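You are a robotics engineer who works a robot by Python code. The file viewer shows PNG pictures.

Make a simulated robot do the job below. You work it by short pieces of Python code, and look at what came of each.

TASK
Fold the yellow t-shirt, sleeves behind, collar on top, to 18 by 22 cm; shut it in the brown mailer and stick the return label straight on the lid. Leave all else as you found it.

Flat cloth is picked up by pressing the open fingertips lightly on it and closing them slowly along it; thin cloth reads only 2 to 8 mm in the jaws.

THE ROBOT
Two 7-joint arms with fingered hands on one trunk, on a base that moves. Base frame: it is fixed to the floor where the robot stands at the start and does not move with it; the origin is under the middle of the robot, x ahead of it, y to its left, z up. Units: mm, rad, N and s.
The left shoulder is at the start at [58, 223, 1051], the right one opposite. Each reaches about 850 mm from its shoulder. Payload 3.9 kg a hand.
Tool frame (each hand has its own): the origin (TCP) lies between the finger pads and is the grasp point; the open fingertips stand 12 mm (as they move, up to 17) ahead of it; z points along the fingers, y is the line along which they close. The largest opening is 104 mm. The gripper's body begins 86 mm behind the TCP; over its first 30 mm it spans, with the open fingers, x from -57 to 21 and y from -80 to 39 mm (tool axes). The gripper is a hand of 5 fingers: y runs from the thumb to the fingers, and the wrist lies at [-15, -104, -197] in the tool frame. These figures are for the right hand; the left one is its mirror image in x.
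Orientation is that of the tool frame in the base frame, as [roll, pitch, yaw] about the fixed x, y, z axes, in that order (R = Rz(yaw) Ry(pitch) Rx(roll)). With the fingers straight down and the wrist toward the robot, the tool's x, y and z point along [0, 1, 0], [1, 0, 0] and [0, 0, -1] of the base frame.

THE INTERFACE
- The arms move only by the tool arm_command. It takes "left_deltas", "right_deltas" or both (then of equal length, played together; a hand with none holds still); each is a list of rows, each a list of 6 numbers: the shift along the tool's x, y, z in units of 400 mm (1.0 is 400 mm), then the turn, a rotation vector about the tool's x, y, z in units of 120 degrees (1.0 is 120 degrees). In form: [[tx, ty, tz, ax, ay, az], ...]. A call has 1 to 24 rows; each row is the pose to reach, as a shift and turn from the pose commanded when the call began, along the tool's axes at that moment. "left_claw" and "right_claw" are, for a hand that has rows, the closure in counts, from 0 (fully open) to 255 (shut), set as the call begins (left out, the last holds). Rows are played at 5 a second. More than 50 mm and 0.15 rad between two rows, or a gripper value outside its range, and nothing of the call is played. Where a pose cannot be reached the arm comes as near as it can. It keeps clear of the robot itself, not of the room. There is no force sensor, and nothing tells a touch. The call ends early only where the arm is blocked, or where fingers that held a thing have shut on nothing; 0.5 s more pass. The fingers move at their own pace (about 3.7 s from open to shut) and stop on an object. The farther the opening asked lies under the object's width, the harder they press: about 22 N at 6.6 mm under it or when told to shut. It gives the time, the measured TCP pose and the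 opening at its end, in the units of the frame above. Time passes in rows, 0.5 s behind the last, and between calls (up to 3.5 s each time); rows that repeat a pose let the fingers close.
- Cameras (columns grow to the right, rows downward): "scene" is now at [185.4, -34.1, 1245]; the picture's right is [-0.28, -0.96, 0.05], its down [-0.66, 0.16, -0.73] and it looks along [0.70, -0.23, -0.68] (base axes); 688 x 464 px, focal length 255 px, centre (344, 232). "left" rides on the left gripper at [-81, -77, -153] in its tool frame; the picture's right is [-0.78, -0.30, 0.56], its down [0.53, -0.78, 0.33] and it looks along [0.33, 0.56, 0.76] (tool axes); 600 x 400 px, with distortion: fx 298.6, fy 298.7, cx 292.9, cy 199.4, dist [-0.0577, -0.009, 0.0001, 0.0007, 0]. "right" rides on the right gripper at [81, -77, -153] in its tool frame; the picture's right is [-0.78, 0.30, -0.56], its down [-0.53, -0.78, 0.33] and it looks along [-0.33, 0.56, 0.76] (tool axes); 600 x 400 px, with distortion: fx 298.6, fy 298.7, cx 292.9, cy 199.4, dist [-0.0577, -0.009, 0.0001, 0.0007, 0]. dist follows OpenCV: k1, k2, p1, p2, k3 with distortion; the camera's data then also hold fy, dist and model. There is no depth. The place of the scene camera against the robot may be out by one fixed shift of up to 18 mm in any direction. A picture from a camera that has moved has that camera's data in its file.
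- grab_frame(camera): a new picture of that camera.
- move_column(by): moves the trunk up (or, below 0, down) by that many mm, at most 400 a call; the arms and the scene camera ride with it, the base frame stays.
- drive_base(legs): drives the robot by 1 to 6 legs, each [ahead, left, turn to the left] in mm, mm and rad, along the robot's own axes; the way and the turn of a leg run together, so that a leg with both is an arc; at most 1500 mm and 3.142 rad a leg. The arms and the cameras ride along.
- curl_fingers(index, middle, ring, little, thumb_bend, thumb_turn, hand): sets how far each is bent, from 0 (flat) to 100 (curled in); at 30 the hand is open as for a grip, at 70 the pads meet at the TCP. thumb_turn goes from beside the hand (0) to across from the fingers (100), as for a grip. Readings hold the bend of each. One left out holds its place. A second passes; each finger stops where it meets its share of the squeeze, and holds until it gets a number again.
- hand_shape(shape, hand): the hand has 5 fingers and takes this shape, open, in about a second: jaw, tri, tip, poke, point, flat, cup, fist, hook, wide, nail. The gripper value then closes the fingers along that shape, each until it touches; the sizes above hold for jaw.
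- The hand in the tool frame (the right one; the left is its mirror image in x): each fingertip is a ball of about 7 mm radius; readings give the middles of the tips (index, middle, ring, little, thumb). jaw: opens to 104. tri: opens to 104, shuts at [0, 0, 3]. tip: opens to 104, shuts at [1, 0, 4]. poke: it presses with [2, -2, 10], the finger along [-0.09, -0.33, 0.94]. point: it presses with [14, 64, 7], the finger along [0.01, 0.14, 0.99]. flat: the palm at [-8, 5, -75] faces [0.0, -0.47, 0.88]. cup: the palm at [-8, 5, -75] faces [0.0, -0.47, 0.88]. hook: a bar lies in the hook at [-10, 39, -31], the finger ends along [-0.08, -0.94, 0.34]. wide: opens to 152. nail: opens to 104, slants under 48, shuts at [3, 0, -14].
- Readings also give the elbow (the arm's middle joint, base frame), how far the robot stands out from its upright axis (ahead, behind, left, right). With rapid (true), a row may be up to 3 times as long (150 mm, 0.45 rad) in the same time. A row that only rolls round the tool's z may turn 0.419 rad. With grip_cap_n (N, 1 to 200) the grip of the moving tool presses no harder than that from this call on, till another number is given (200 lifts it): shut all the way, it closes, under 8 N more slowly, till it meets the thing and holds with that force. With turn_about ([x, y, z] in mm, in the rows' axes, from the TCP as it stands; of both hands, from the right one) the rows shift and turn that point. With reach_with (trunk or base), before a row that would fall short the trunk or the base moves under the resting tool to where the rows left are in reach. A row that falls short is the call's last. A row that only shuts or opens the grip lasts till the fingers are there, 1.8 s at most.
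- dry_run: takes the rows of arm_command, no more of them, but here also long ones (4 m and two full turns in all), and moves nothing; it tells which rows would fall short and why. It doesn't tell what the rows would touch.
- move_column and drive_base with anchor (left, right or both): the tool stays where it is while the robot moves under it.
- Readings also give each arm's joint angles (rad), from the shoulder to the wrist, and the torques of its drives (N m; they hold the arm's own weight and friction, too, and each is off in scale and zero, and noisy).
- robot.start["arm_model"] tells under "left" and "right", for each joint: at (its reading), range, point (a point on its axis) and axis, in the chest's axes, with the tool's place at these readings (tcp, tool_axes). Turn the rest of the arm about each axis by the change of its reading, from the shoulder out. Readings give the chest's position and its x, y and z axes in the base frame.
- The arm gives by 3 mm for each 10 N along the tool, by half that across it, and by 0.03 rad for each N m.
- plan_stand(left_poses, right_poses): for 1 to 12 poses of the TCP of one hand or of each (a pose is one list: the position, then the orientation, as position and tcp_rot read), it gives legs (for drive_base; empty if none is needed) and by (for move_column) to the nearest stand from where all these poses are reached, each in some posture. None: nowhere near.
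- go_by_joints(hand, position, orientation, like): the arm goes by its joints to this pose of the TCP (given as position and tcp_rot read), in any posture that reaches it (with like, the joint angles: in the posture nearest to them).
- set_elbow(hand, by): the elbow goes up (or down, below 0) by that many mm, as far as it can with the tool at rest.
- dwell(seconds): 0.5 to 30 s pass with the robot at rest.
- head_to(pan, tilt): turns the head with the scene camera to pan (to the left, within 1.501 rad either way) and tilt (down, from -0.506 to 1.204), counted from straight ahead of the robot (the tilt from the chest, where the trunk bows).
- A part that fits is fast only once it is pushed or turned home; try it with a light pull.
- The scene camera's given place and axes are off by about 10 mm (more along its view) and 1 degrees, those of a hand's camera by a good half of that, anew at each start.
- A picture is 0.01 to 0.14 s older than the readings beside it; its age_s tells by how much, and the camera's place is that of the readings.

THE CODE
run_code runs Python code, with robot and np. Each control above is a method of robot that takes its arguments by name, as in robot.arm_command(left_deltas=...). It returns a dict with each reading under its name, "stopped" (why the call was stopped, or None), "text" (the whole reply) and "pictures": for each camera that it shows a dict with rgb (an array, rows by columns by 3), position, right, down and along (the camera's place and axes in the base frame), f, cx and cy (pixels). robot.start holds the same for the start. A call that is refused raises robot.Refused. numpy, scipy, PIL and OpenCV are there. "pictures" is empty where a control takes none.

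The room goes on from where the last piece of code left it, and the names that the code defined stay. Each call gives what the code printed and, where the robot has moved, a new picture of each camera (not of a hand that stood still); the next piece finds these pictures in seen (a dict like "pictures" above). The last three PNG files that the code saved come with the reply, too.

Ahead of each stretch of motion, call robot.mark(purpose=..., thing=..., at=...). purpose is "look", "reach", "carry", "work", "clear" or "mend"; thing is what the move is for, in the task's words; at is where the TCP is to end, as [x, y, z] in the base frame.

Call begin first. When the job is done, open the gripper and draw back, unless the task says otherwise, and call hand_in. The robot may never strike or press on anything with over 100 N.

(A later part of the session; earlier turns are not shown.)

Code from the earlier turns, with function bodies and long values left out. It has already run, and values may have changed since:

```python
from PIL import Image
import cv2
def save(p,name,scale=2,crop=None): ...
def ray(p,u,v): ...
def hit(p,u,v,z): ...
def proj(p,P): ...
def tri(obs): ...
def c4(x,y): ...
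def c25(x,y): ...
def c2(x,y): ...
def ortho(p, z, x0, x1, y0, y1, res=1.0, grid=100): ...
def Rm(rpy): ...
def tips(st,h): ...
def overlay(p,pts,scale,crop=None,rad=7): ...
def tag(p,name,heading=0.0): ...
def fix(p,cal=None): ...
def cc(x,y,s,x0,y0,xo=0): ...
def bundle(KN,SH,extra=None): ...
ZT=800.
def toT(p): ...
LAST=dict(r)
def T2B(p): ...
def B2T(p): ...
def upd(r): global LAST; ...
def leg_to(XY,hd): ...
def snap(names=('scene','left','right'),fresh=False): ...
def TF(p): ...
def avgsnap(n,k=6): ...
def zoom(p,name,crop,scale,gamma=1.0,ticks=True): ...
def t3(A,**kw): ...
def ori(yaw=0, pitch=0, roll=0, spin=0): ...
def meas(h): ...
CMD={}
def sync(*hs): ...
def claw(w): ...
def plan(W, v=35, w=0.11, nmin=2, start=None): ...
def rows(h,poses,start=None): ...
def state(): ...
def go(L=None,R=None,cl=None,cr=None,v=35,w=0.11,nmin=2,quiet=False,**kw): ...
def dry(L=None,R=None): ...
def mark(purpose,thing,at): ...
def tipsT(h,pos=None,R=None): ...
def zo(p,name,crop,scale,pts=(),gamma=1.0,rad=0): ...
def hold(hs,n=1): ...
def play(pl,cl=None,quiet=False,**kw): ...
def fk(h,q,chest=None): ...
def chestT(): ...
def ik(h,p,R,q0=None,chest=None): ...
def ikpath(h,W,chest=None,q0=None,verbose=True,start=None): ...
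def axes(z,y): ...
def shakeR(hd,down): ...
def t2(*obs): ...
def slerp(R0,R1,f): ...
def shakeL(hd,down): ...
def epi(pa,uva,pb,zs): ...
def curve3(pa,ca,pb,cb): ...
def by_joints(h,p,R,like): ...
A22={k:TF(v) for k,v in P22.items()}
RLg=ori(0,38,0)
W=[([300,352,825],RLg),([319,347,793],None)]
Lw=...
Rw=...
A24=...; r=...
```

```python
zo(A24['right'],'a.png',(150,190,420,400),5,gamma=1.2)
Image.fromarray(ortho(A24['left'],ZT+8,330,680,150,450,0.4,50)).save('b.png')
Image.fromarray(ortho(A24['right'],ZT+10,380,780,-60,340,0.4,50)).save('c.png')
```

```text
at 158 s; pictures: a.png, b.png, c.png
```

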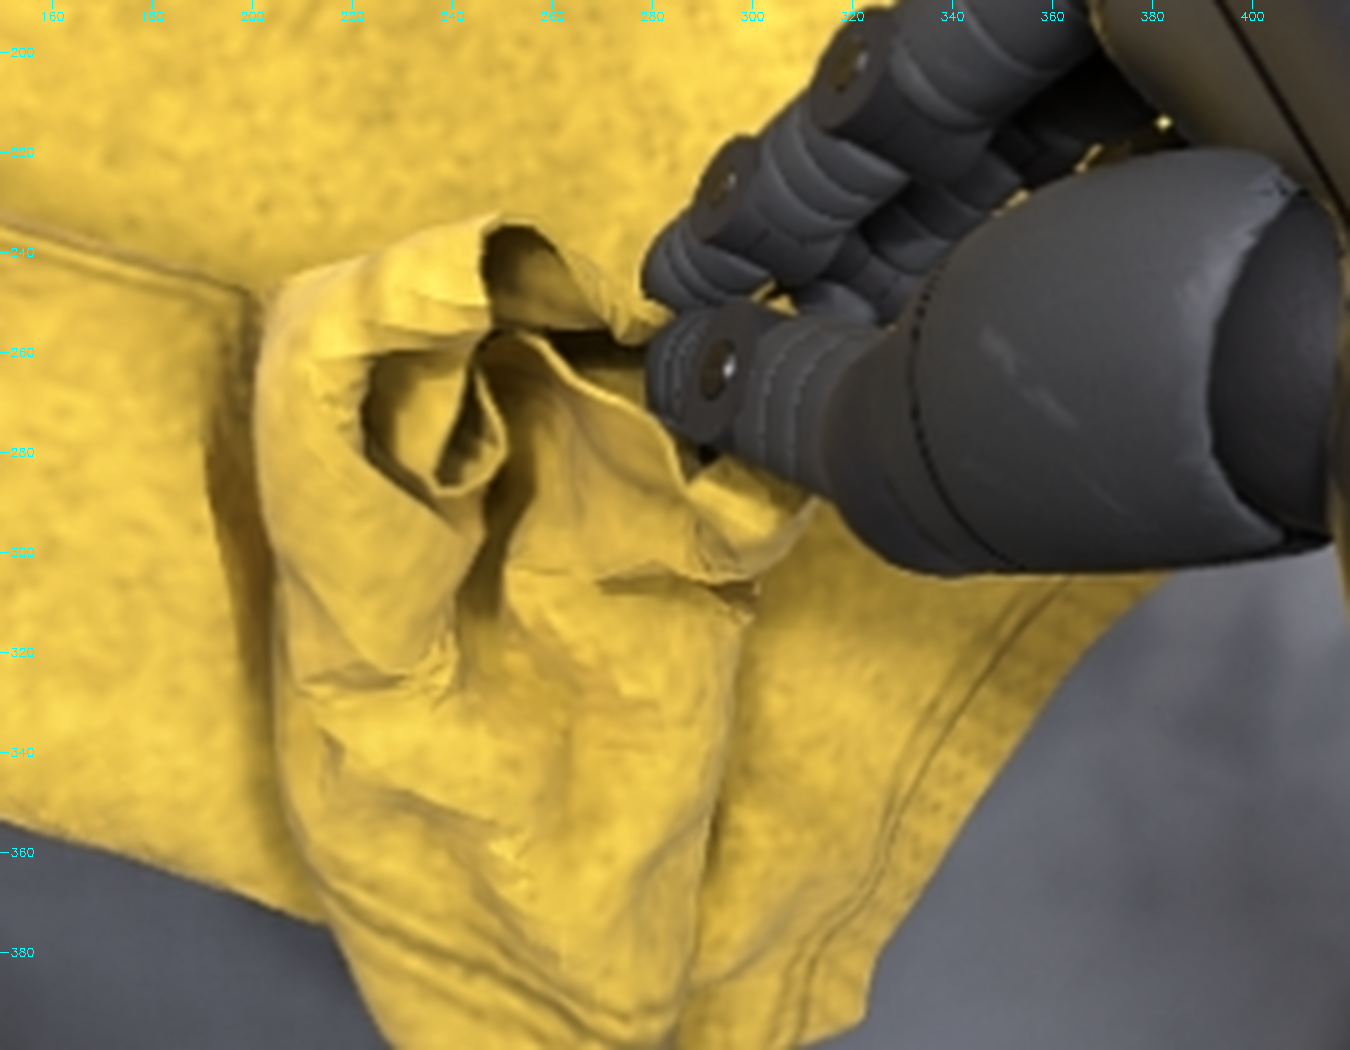

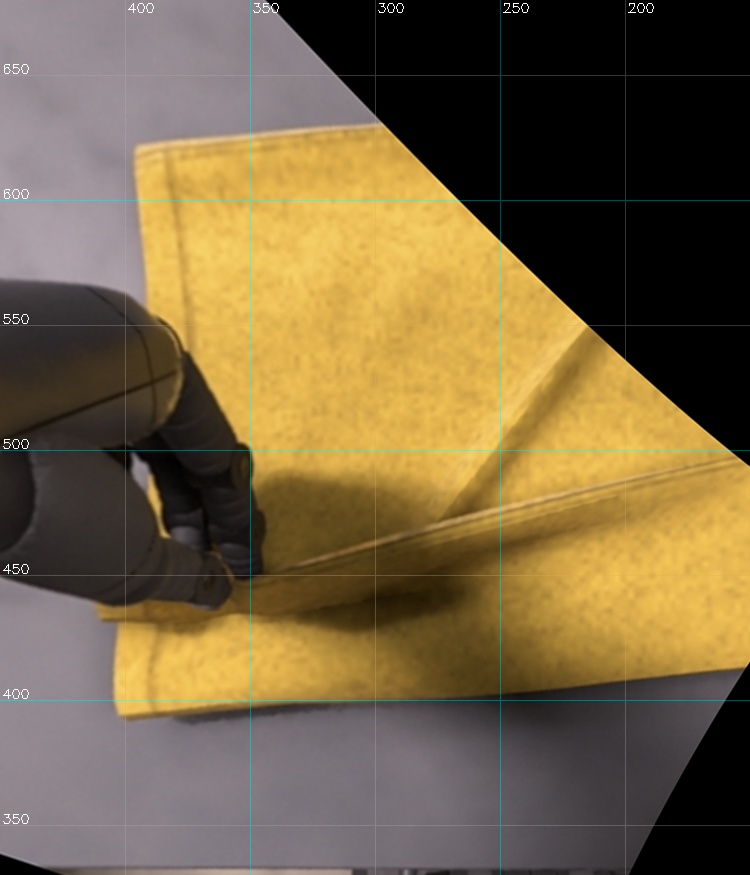

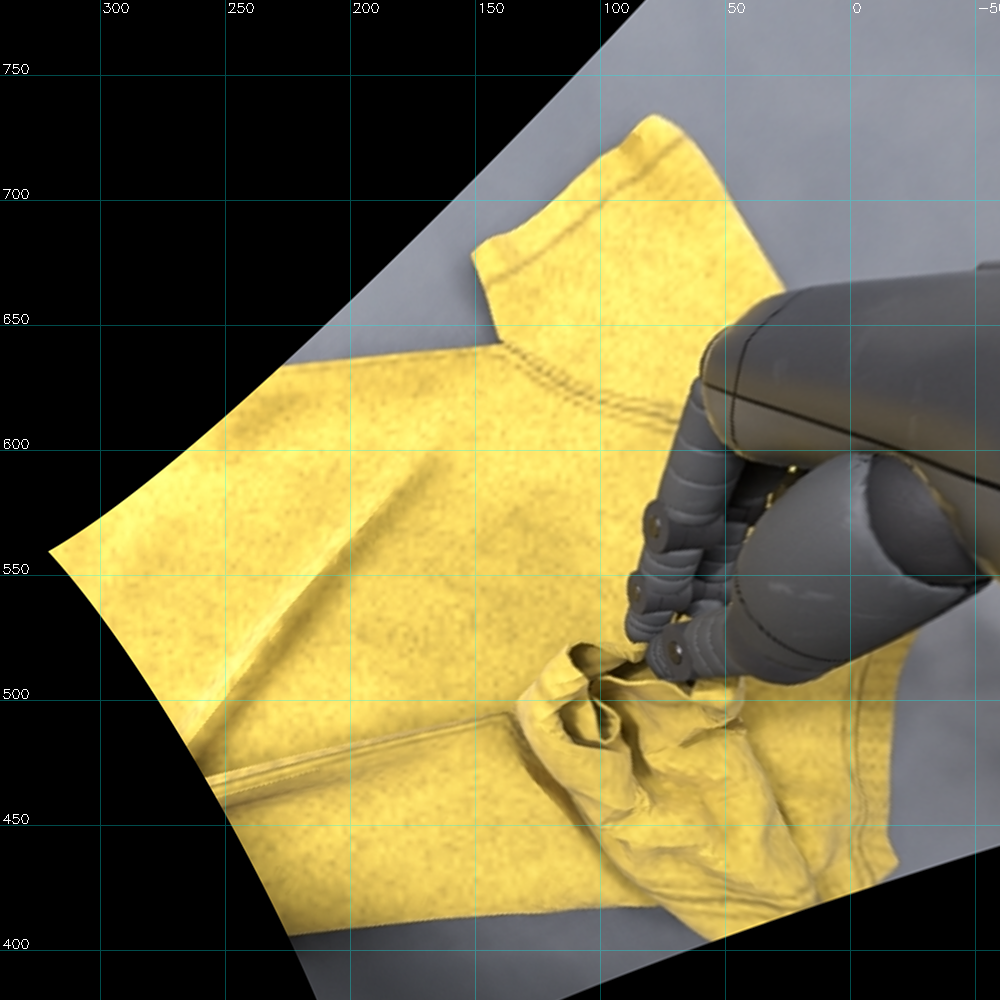

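```python
Lw=[([410,353,850],ori(0,-15,0)),([388,354,842],ori(0,-8,0)),([402,355,838],ori(0,-25,0)),([417,355,823],ori(0,-42,0))]
Rw=[([470,84,895],ori(0,-15,0)),([418,80,905],ori(0,-5,0)),([465,82,888],ori(0,-20,0)),([505,86,830],ori(0,-38,0))]
r=dry(L=Lw,R=Rw)
if 'every row is in reach' in r['text']:
    mark('mend','yellow t-shirt side fold',[505,86,830])
    r=go(L=Lw,R=Rw,v=18,w=0.09)
    P25={k:avgsnap(k,3) for k in ('scene','left','right')};A25={k:TF(v) for k,v in P25.items()}
    Image.fromarray(ortho(A25['scene'],ZT+10,300,780,-100,450,0.5,50)).save('c.png')
```

```text
every row is in reach
left fingertips at the last pose, as now bent (base frame): [[278.0, 474.0, 810.0], [274.0, 492.0, 810.0], [264.0, 505.0, 820.0], [269.0, 524.0, 824.0], [270.0, 481.0, 819.0]]
right fingertips at the last pose, as now bent (base frame): [[443.0, 262.0, 823.0], [447.0, 245.0, 825.0], [454.0, 229.0, 830.0], [467.0, 218.0, 838.0], [437.0, 253.0, 830.0]]
left [416.7 355.3 825.5] err [-0.3  0.3  2.5] rot err 0.003 w 0.7 q [ 1.23  0.64 -1.76  1.47  1.39 -1.22  0.88] elb [ 286.  576. 1167.]
right [504.5  85.4 830.3] err [-0.5 -0.6  0.3] rot err 0.001 w 0.0 q [ 0.86  0.16 -0.84  1.03  0.7  -1.61  0.58] elb [ 282.  -87. 1058.]
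t 166.3 chest [ -10.  174. 1261.] [-376.0, 16.0]
at 167 s; pictures: scene, right, left, c.png
```

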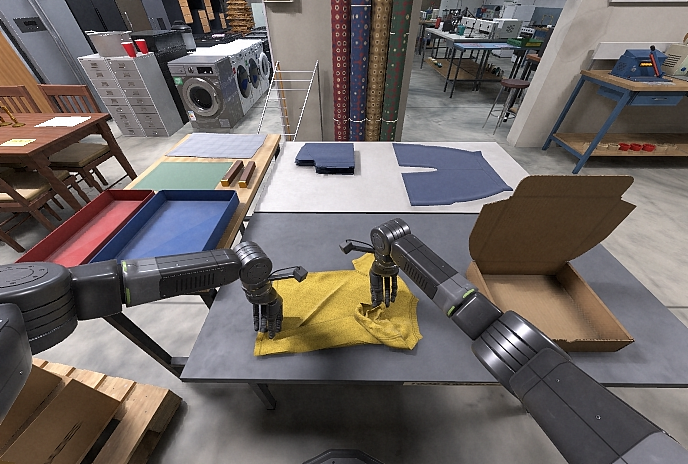

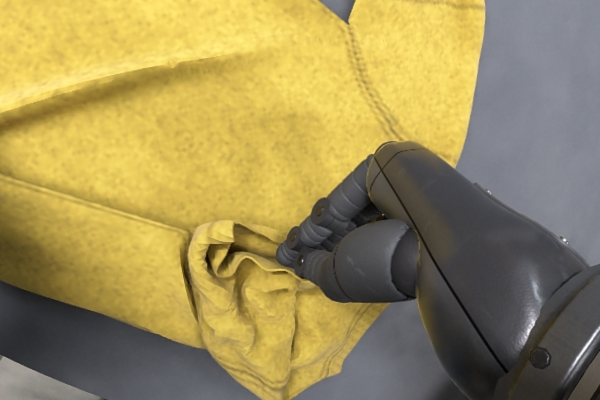

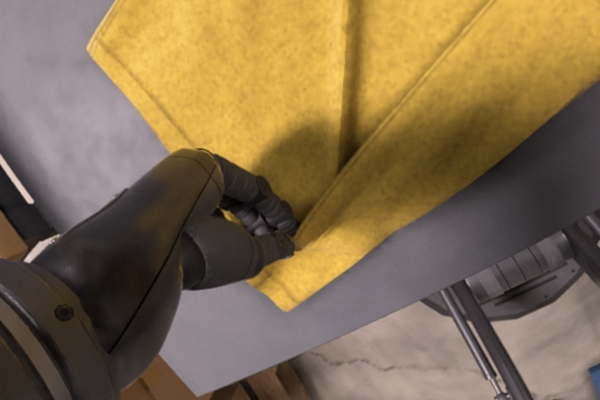

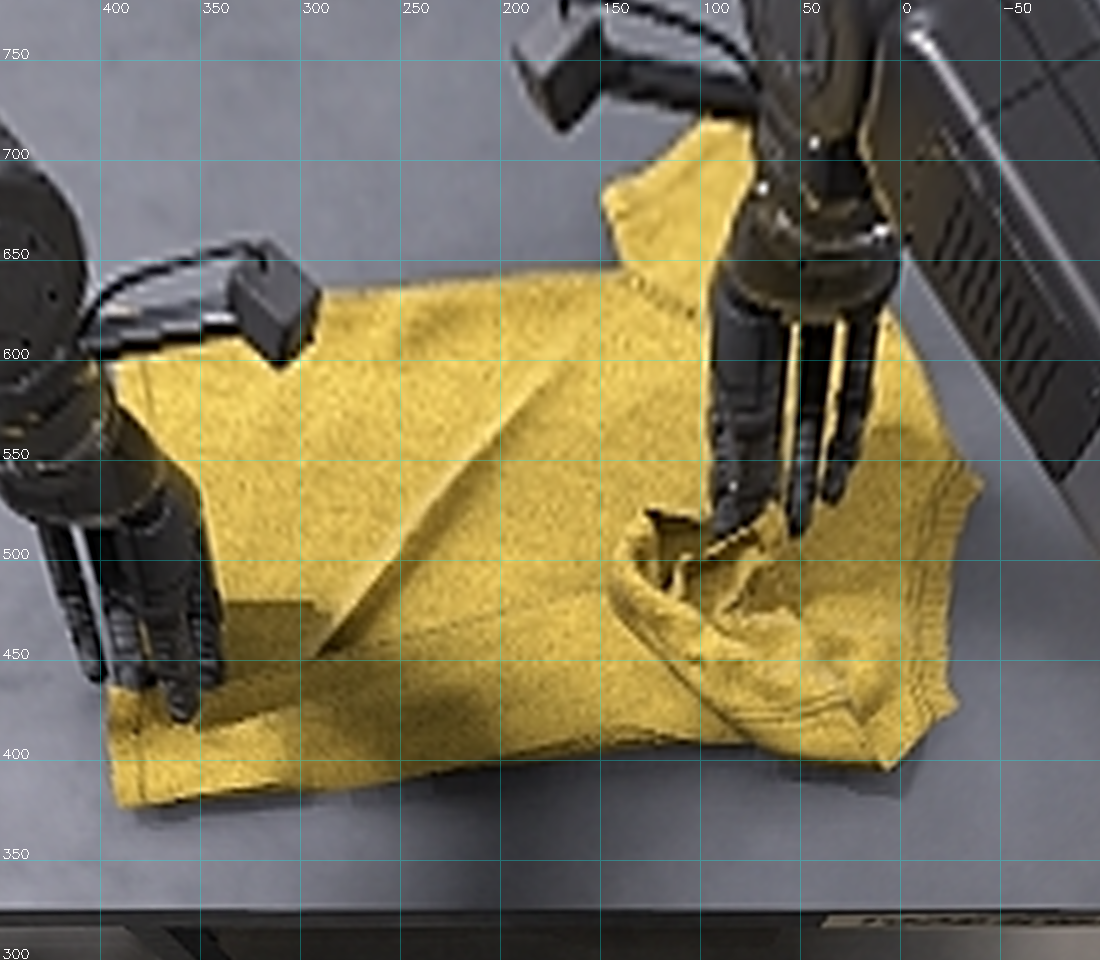

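```python
mark('clear','yellow t-shirt',[545,372,885])
Lw=[([421,355,831],None),([450,357,850],ori(0,-38,0)),([535,372,890],ori(5,-3,0))]
Rw=[([509,86,838],None),([540,85,856],ori(0,-34,0)),([640,80,895],ori(30,-3,0))]
pl=plan({'left':Lw,'right':Rw},v=[4,14,25],w=0.11)
for h in pl: pl[h]=[CMD[h]]+pl[h]
r=play(pl,{'left':claw(30),'right':claw(30)})
P26={k:avgsnap(k,3) for k in ('scene','left','right')};A26={k:TF(v) for k,v in P26.items()}
Image.fromarray(ortho(A26['scene'],ZT+10,300,780,-100,450,0.5,50)).save('c.png')
```

```text
left [534.3 372.6 890.8] err [-0.7  0.6  0.8] rot err 0.008 w 31.8 q [ 1.31  0.77 -1.74  1.72  0.71 -1.03  1.34] elb [ 268.  610. 1194.]
right [640.9  80.3 894.6] err [ 0.9  0.3 -0.4] rot err 0.002 w 28.1 q [ 0.94  0.25 -0.82  1.05  0.77 -1.08 -0.  ] elb [ 296. -118. 1084.]
t 170.7 chest [  -9.  174. 1261.] [-376.0, 16.0]
at 171 s; pictures: scene, right, left, c.png
```

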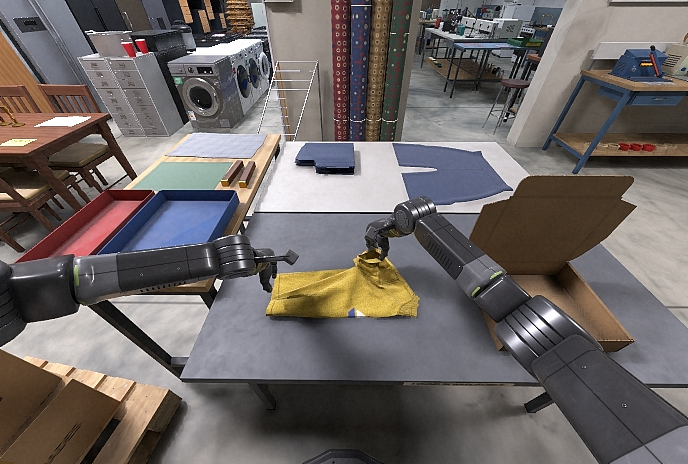

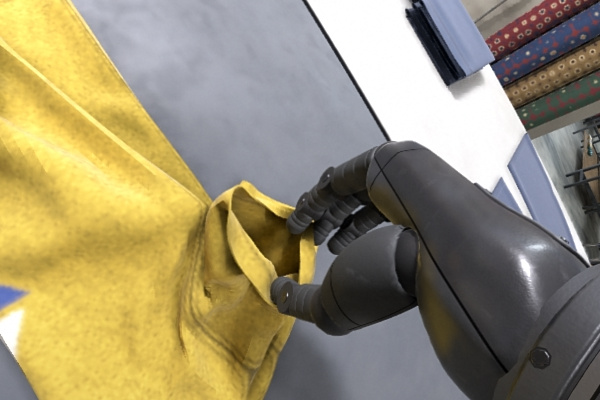

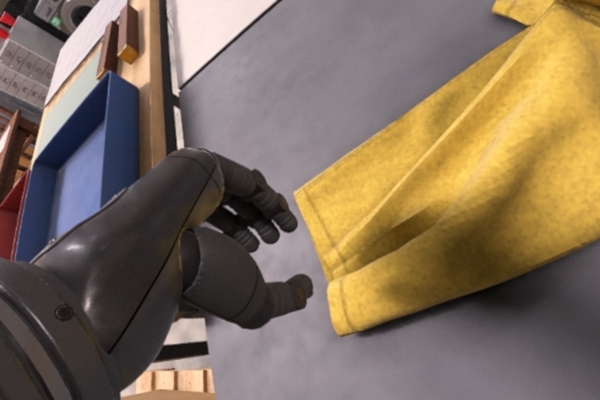

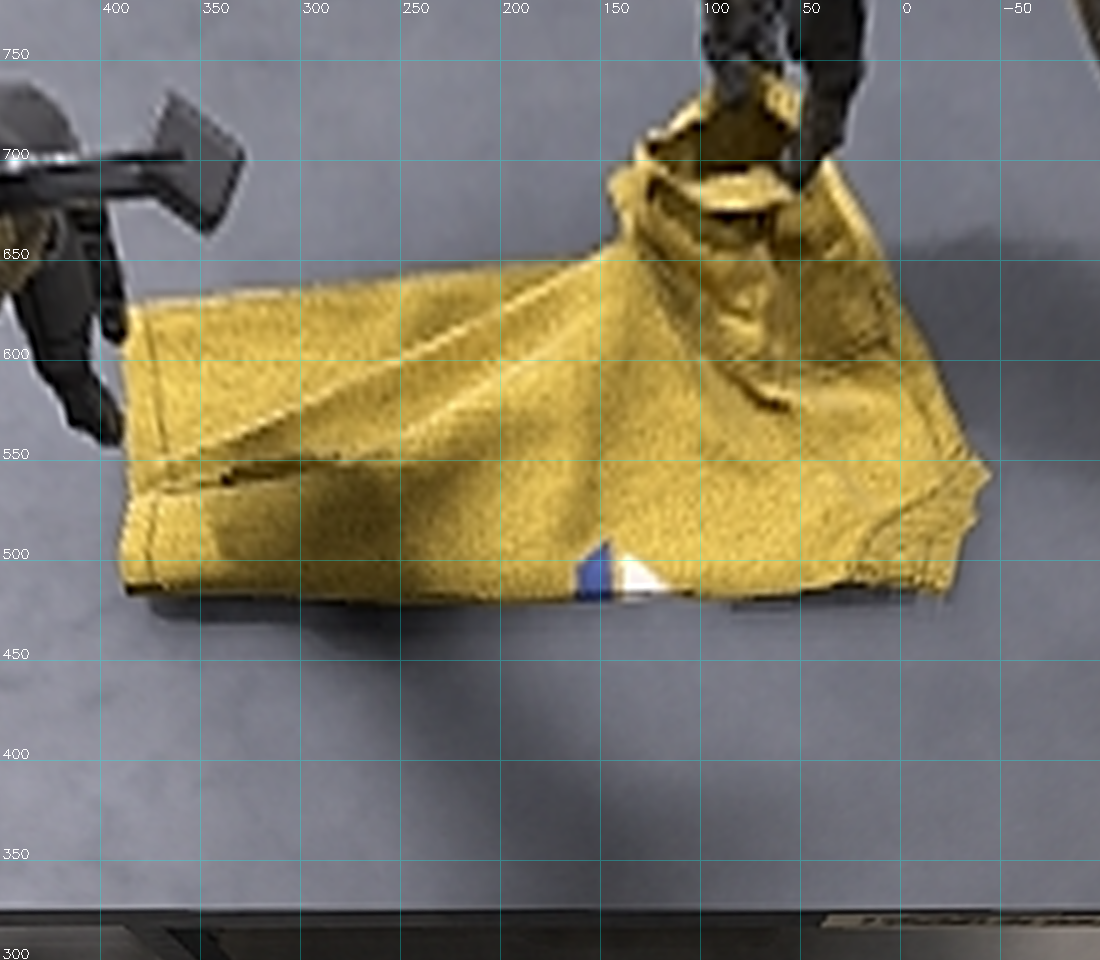

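```python
P26={k:avgsnap(k,3) for k in ('scene','left','right')};A26={k:TF(v) for k,v in P26.items()}
zo(A26['right'],'a.png',(150,150,390,400),4.5,gamma=1.0)
zo(A26['left'],'b.png',(270,120,520,350),5,gamma=1.0)
zo(A26['scene'],'c.png',(255,230,430,330),7,gamma=1.0)
print(LAST['right_fingertips'],LAST['left_fingertips'])
```

```text
[[5.4, 22.1, 3.9], [-10.9, 21.7, 4.6], [-28.1, 22.6, -0.1], [-43.6, 25.6, -12.6], [0.9, -22.9, 2.9]] [[-6.4, 21.5, 4.4], [11.6, 21.9, 3.4], [26.5, 23.9, 0.2], [43.9, 24.0, -11.4], [-0.3, -22.8, 3.2]]
at 171 s; pictures: a.png, b.png, c.png
```

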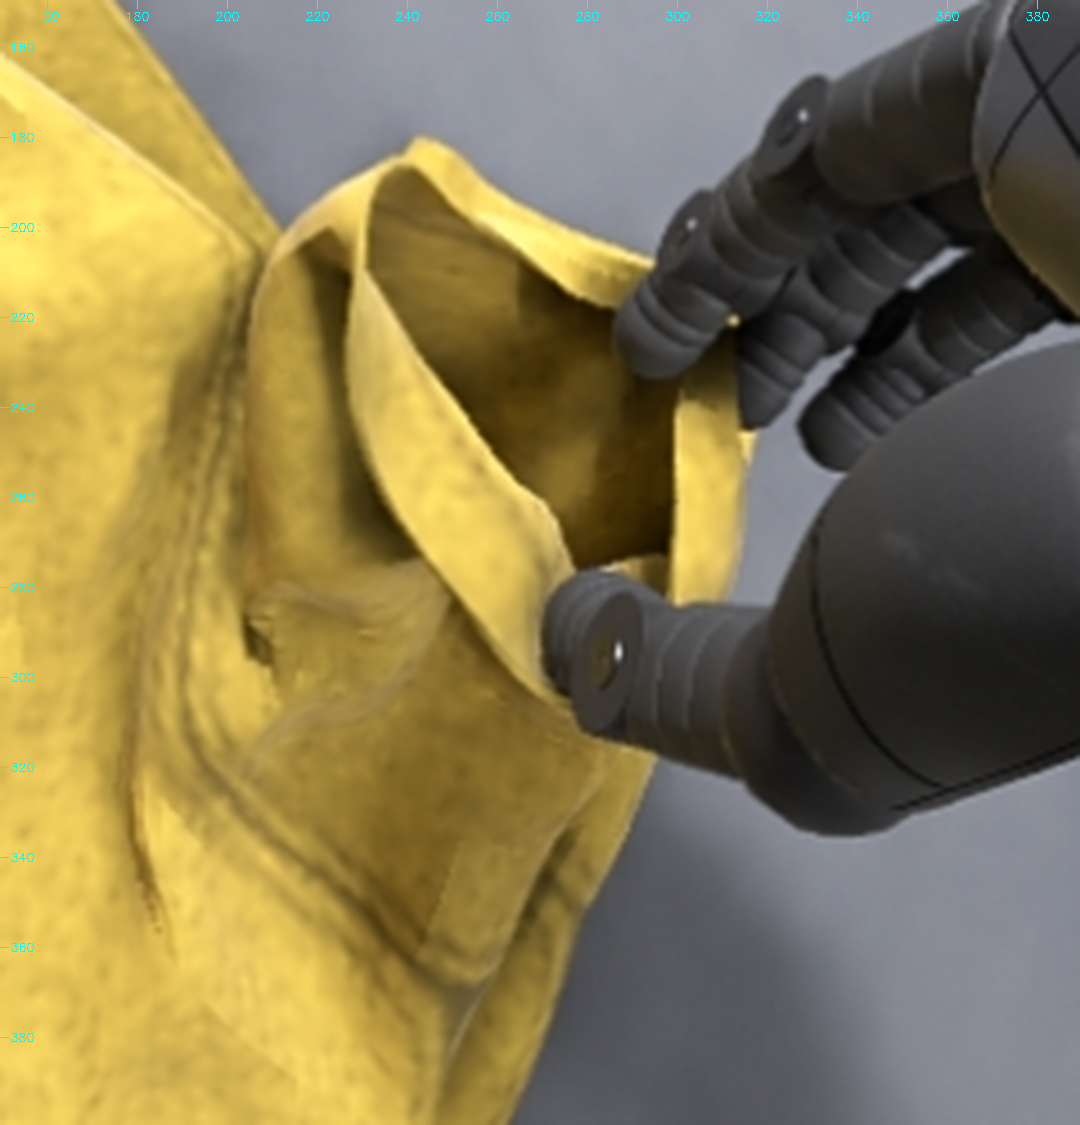

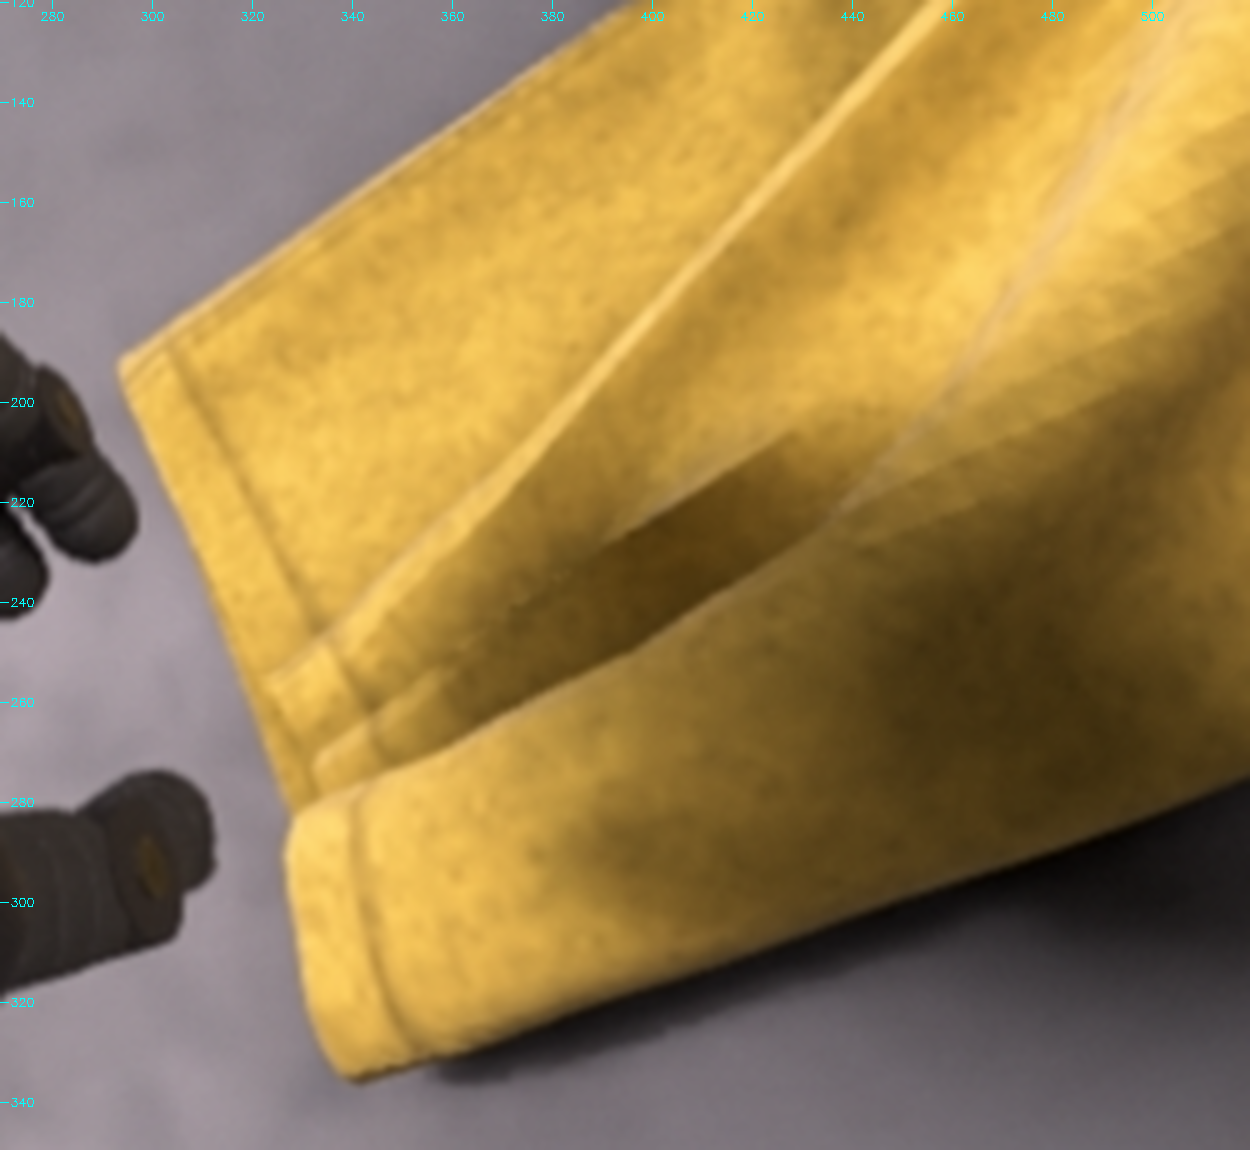

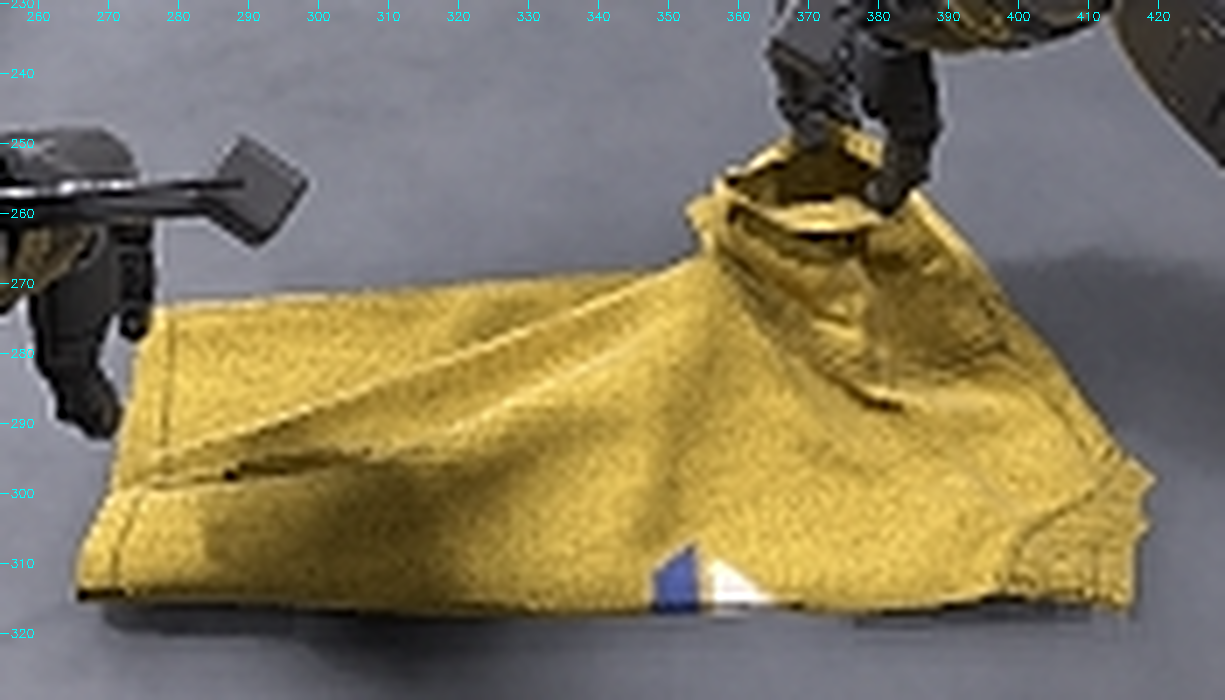

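```python
mark('mend','yellow t-shirt sleeve',[335,95,880])
r=play(hold(['right'],2),{'right':255},quiet=True)
Rw=[([595,85,955],ori(22,0,0)),([490,92,1000],ori(15,10,0)),([405,95,940],ori(12,20,0)),([335,95,885],ori(12,28,0))]
Lw=[([520,385,905],None),([490,400,915],None),([450,410,915],ori(0,0,0)),([420,415,905],ori(-5,5,0))]
r=dry(L=Lw,R=Rw)
if 'every row is in reach' in r['text']:
    r=go(L=Lw,R=Rw,v=22,w=0.09)
    P27={k:avgsnap(k,3) for k in ('scene','left','right')};A27={k:TF(v) for k,v in P27.items()}
    Image.fromarray(ortho(A27['scene'],ZT+10,300,780,-100,450,0.5,50)).save('c.png')
```

```text
every row is in reach
left fingertips at the last pose, as now bent (base frame): [[273.0, 535.0, 904.0], [268.0, 552.0, 904.0], [265.0, 567.0, 908.0], [261.0, 583.0, 920.0], [228.0, 529.0, 901.0]]
right fingertips at the last pose, as now bent (base frame): [[280.0, 212.0, 883.0], [290.0, 198.0, 882.0], [299.0, 183.0, 886.0], [304.0, 169.0, 898.0], [278.0, 202.0, 878.0]]
left [420.2 415.3 905.8] err [0.2 0.3 0.8] rot err 0.005 w 31.8 q [ 1.22  1.16 -1.8   2.19  0.33 -0.96  1.42] elb [ 166.  688. 1206.]
right [335.8  95.1 885.4] err [0.8 0.1 0.4] rot err 0.006 w 0.0 q [ 0.    0.65 -1.05  2.29 -0.69 -1.11  1.17] elb [  39. -236.  991.]
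t 177.9 chest [ -12.  174. 1261.] [-376.0, 16.0]
at 178 s; pictures: scene, right, left, c.png
```

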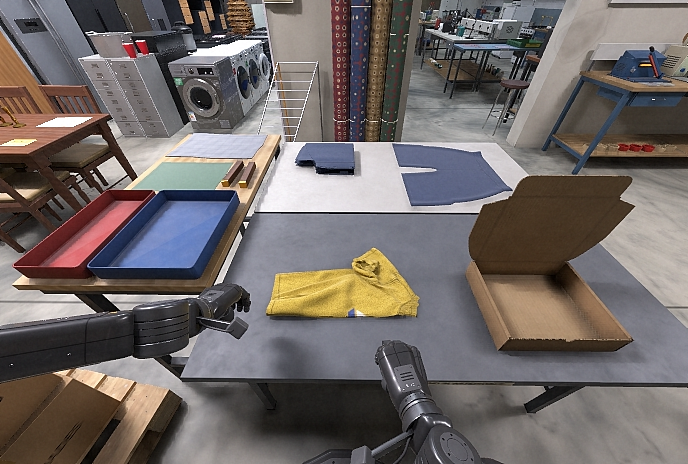

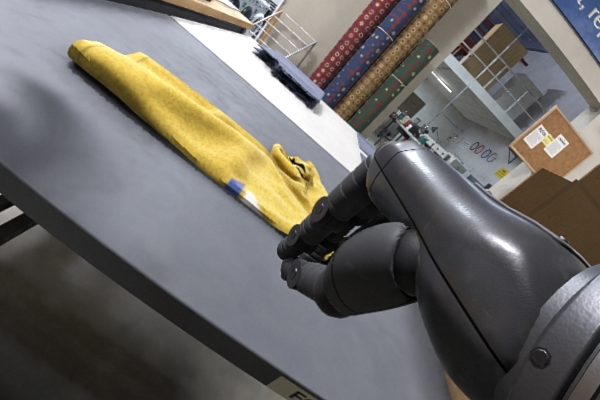

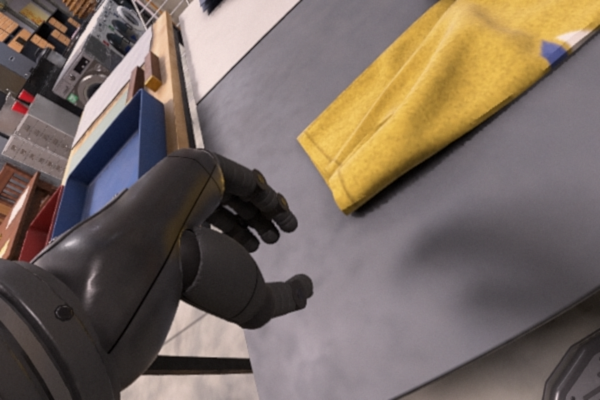

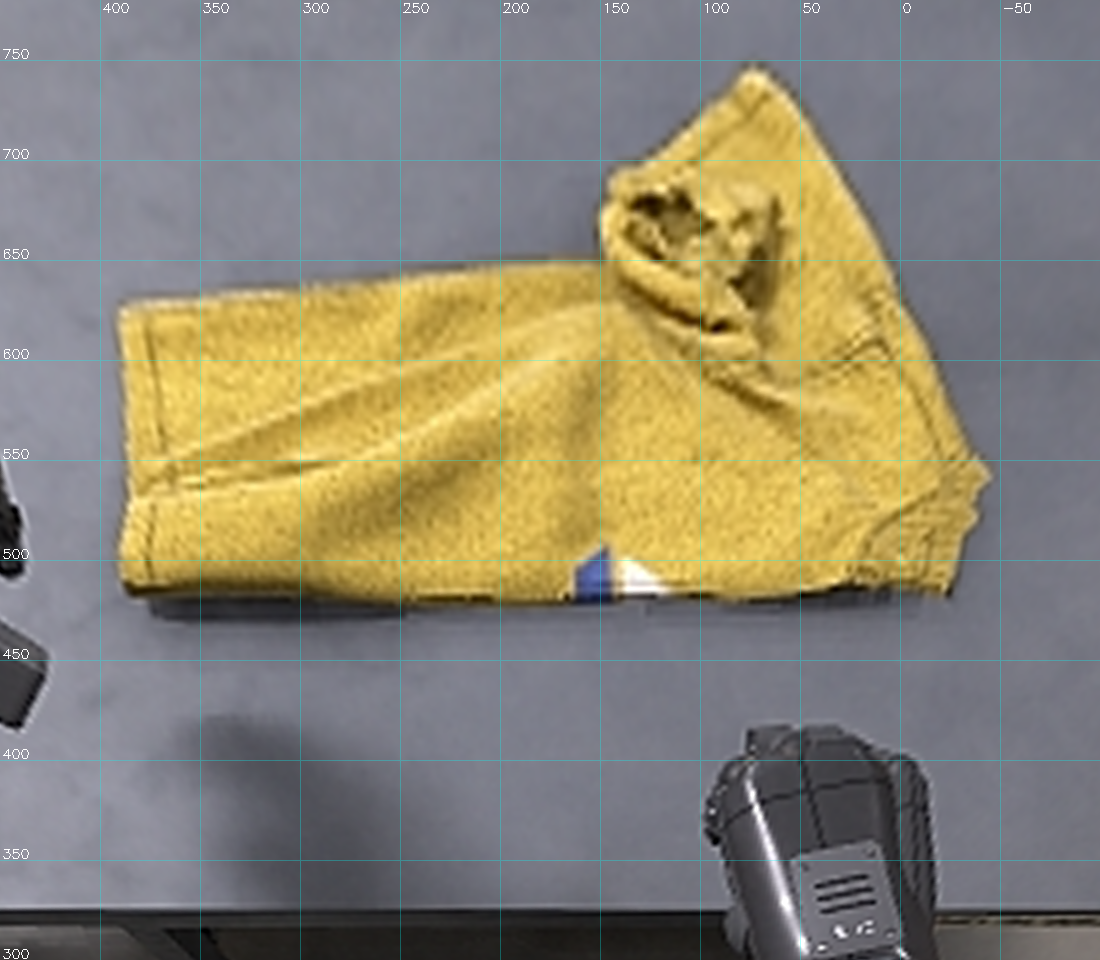

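```python
Lw=[([606,372,1000],ori(42,0,0))];Rw=[([720,66,1000],ori(22,0,0))]
r=dry(L=Lw,R=Rw)
if 'every row is in reach' in r['text']:
    mark('mend','yellow t-shirt',[720,66,811])
    r=go(L=Lw,R=Rw,v=34,w=0.11,cl=claw(42),cr=claw(50),quiet=True)
    r=upd(robot.move_column(by=-120))
    for h in ('left','right'):
        p,R=meas(h);print(p-CMD[h][0])
    sync();state()
    P28={k:avgsnap(k,3) for k in ('scene','left','right')};A28={k:TF(v) for k,v in P28.items()}
    Image.fromarray(ortho(A28['left'],ZT+6,500,700,260,460,0.25,20)).save('a.png')
    Image.fromarray(ortho(A28['right'],ZT+6,600,800,-20,180,0.25,20)).save('b.png')
```

```text
every row is in reach
left fingertips at the last pose, as now bent (base frame): [[455.0, 575.0, 997.0], [440.0, 583.0, 997.0], [426.0, 592.0, 1001.0], [413.0, 600.0, 1013.0], [429.0, 538.0, 998.0]]
right fingertips at the last pose, as now bent (base frame): [[650.0, 316.0, 997.0], [662.0, 304.0, 996.0], [674.0, 292.0, 1000.0], [686.0, 283.0, 1012.0], [647.0, 304.0, 998.0]]
[  -0.57    0.12 -118.  ]
[  -0.59    0.73 -119.  ]
left [605.4 372.1 882. ] err [0. 0. 0.] rot err 0.000 w 42.2 q [ 1.08  0.42 -0.89  1.54  0.34 -1.85  1.35] elb [312. 517. 987.]
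right [719.4  66.7 881. ] err [0. 0. 0.] rot err 0.000 w 50.0 q [ 1.17  0.12 -0.55  0.9   0.59 -1.22 -0.03] elb [ 347.  -79. 1007.]
t 183.8 chest [  10.  173. 1140.] [-256.0, 136.0]
at 184 s; pictures: scene, right, left, a.png, b.png
```

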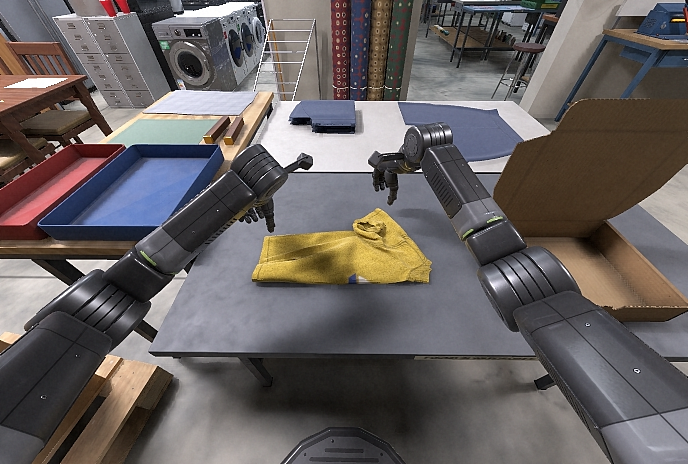

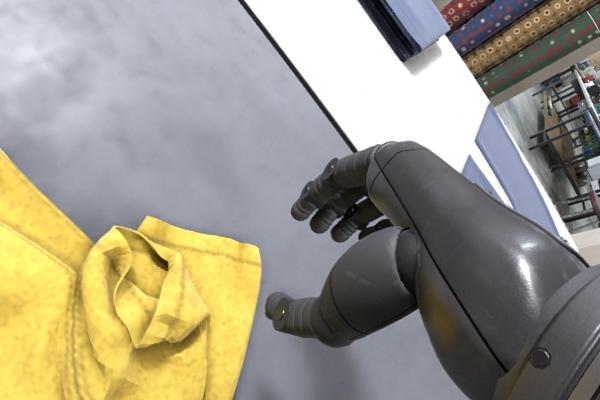

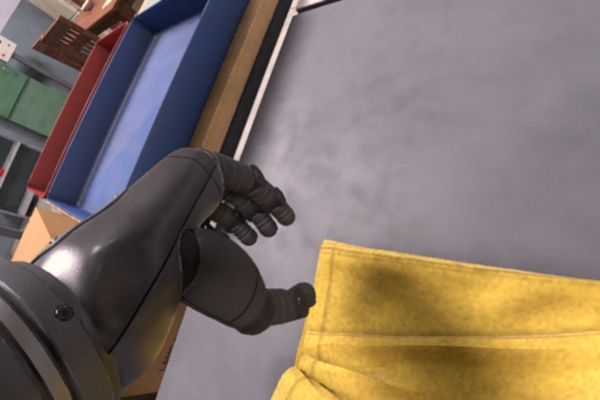

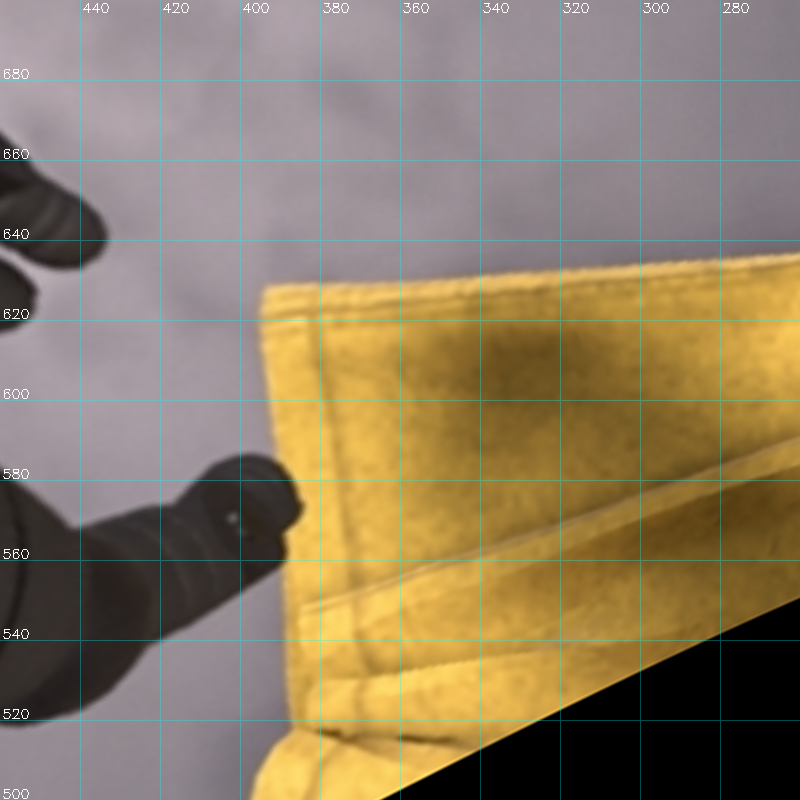

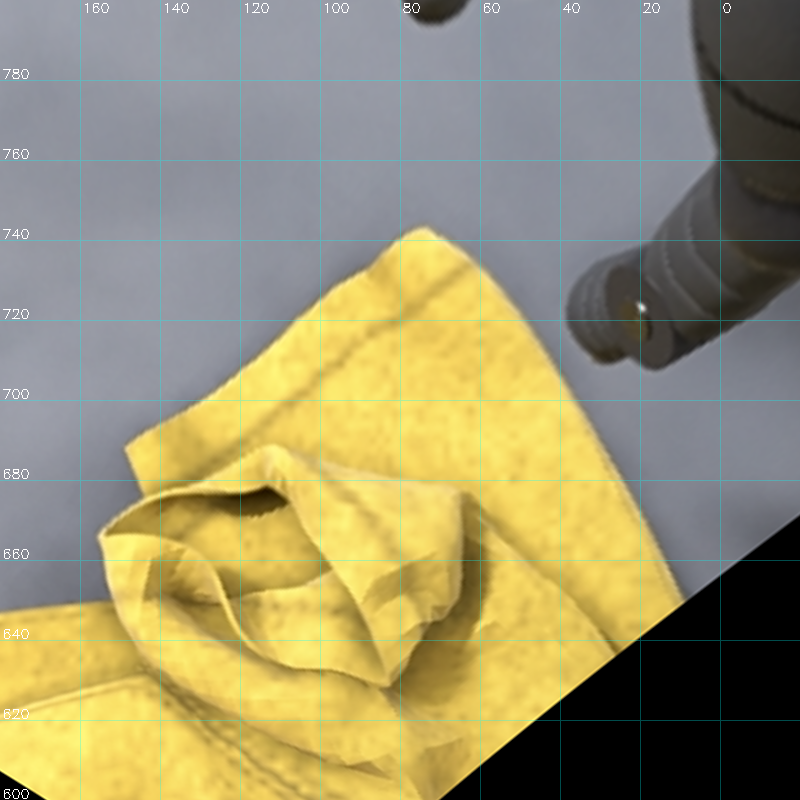

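```python
mark('mend','yellow t-shirt',[717,60,811])
r=go(L=[([613,369,835],ori(42,-1,0)),([613,369,810.5],None)],R=[([717,60,835],ori(18,-1,0)),([717,60,810.5],None)],v=[18,9],cl=claw(37),cr=claw(41))
P29=snap(['left','right'],fresh=True)
r=play(hold(['left','right'],2),{'left':255,'right':255})
print(LAST['left_fingertips'],LAST['right_fingertips'])
P30=snap(['left','right'],fresh=True)
Image.fromarray(np.vstack([np.hstack([zoom(P[k],None,(200,150,400,350),3) for k in ('left','right')]) for P in (P29,P30)])).save('a.png')
```

```text
left [613.9 369.5 812.5] err [0.9 0.5 2. ] rot err 0.007 w 38.9 q [ 0.98  0.39 -0.92  1.43  0.28 -1.69  1.38] elb [300. 507. 960.]
right [717.   60.  812.4] err [0.  0.  1.9] rot err 0.002 w 40.7 q [ 1.09  0.1  -0.56  0.82  0.52 -1.09  0.02] elb [335. -74. 983.]
t 185.7 chest [   8.  173. 1140.] [-256.0, 136.0]
left [613.8 369.4 813.2] err [0.8 0.4 2.7] rot err 0.005 w 0.0 q [ 0.99  0.39 -0.92  1.42  0.28 -1.69  1.38] elb [300. 507. 961.]
right [717.2  59.9 813.4] err [ 0.2 -0.1  2.9] rot err 0.004 w 0.0 q [ 1.1   0.1  -0.56  0.81  0.52 -1.09  0.01] elb [336. -73. 984.]
t 188.3 chest [   8.  173. 1140.] [-256.0, 136.0]
[[-7.8, 3.5, 3.8], [7.7, 3.2, 3.7], [27.5, 0.4, 1.5], [43.5, 2.1, -12.2], [-0.5, -11.2, 3.9]] [[6.9, 4.0, 4.6], [-13.3, 0.3, 4.4], [-28.6, -0.9, 0.3], [-42.4, 1.2, -13.1], [-0.4, -8.9, 4.4]]
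at 189 s; pictures: scene, right, left, a.png
```

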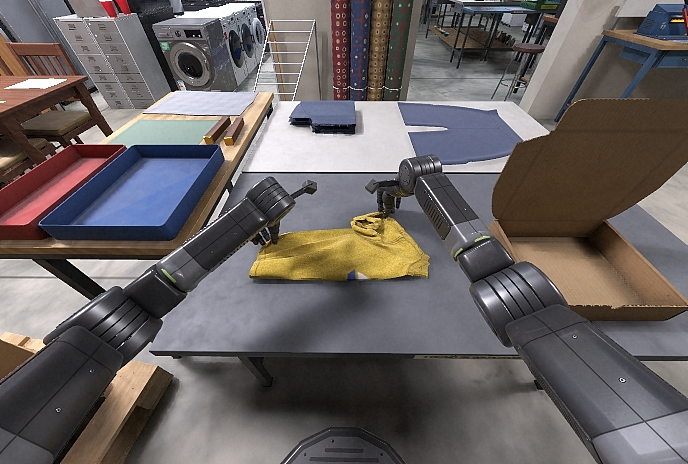

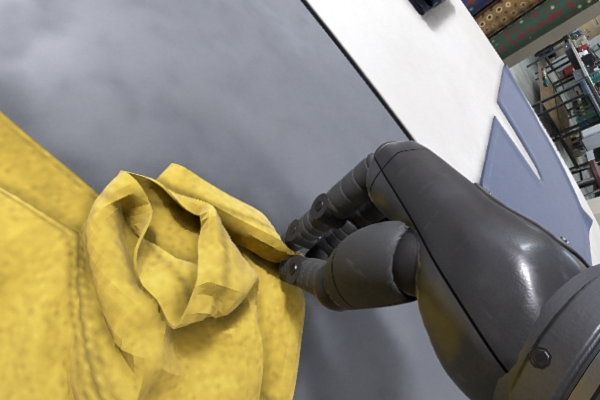

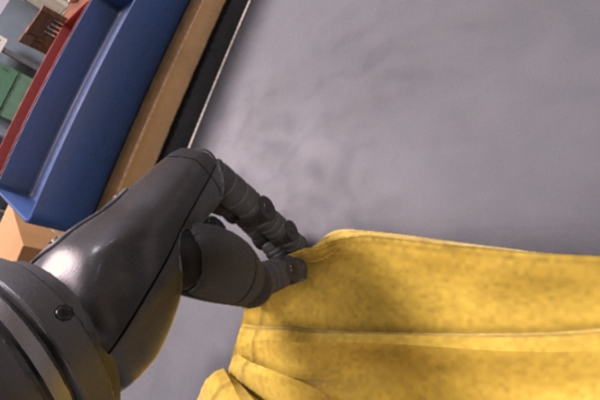

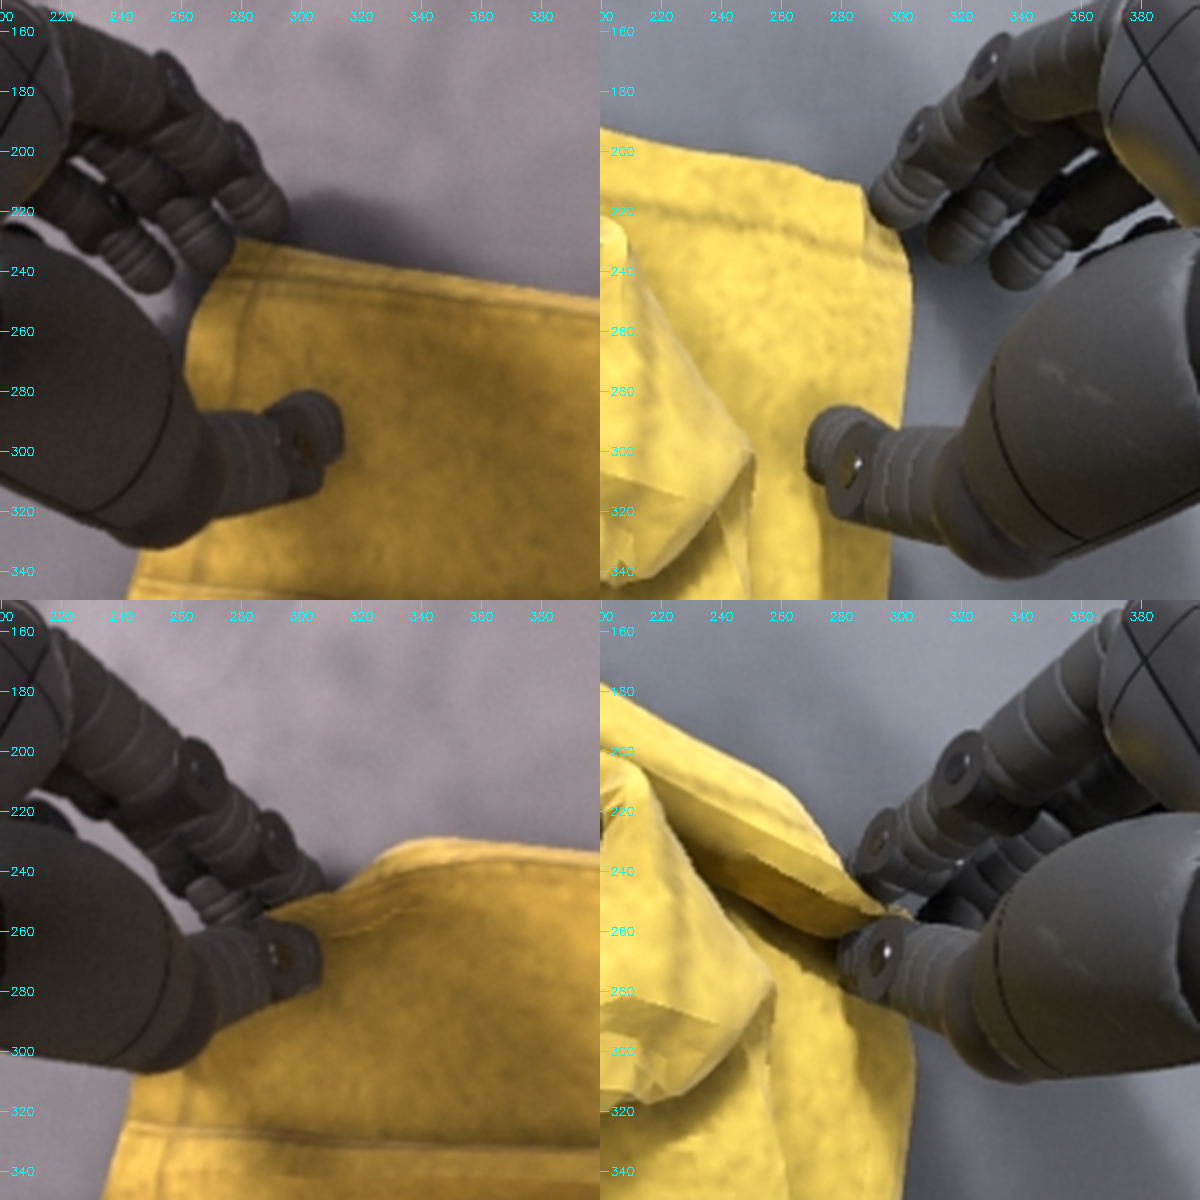

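```python
mark('mend','yellow t-shirt',[450,360,1190])
r=go(L=[([612,368,840],None),([595,365,880],ori(22,8,0))],R=[([712,60,845],None),([660,58,915],ori(10,8,0))],v=[12,20],quiet=True)
print(LAST['left_fingertips'],LAST['right_fingertips'])
P31=snap(['left','right'],fresh=True)
def yellow(p,box):
    x0,y0,x1,y1=box;h=cv2.cvtColor(np.ascontiguousarray(p['rgb'][y0:y1,x0:x1]),cv2.COLOR_RGB2HSV)
    return float(((h[...,0]>15)&(h[...,0]<35)&(h[...,1]>110)).mean())
state()
```

```text
[[-5.6, 2.7, 4.2], [7.7, 3.2, 3.7], [27.5, 0.4, 1.5], [43.5, 2.1, -12.2], [-0.5, -11.2, 3.9]] [[6.9, 4.0, 4.6], [-13.3, 0.3, 4.4], [-28.6, -0.9, 0.3], [-42.4, 1.2, -13.1], [-0.4, -8.9, 4.4]]
left [595.4 365.6 878.3] err [ 0.4  0.6 -1.7] rot err 0.001 w 0.0 q [ 1.    0.56 -0.95  1.77  0.31 -1.63  1.19] elb [283. 557. 978.]
right [660.2  57.3 913.3] err [ 0.2 -0.7 -1.7] rot err 0.007 w 0.0 q [ 0.95  0.24 -0.53  1.49  0.36 -1.4   0.36] elb [ 305. -117.  948.]
t 190.9 chest [  10.  173. 1140.] [-256.0, 136.0]
at 191 s; pictures: scene, right, left
```

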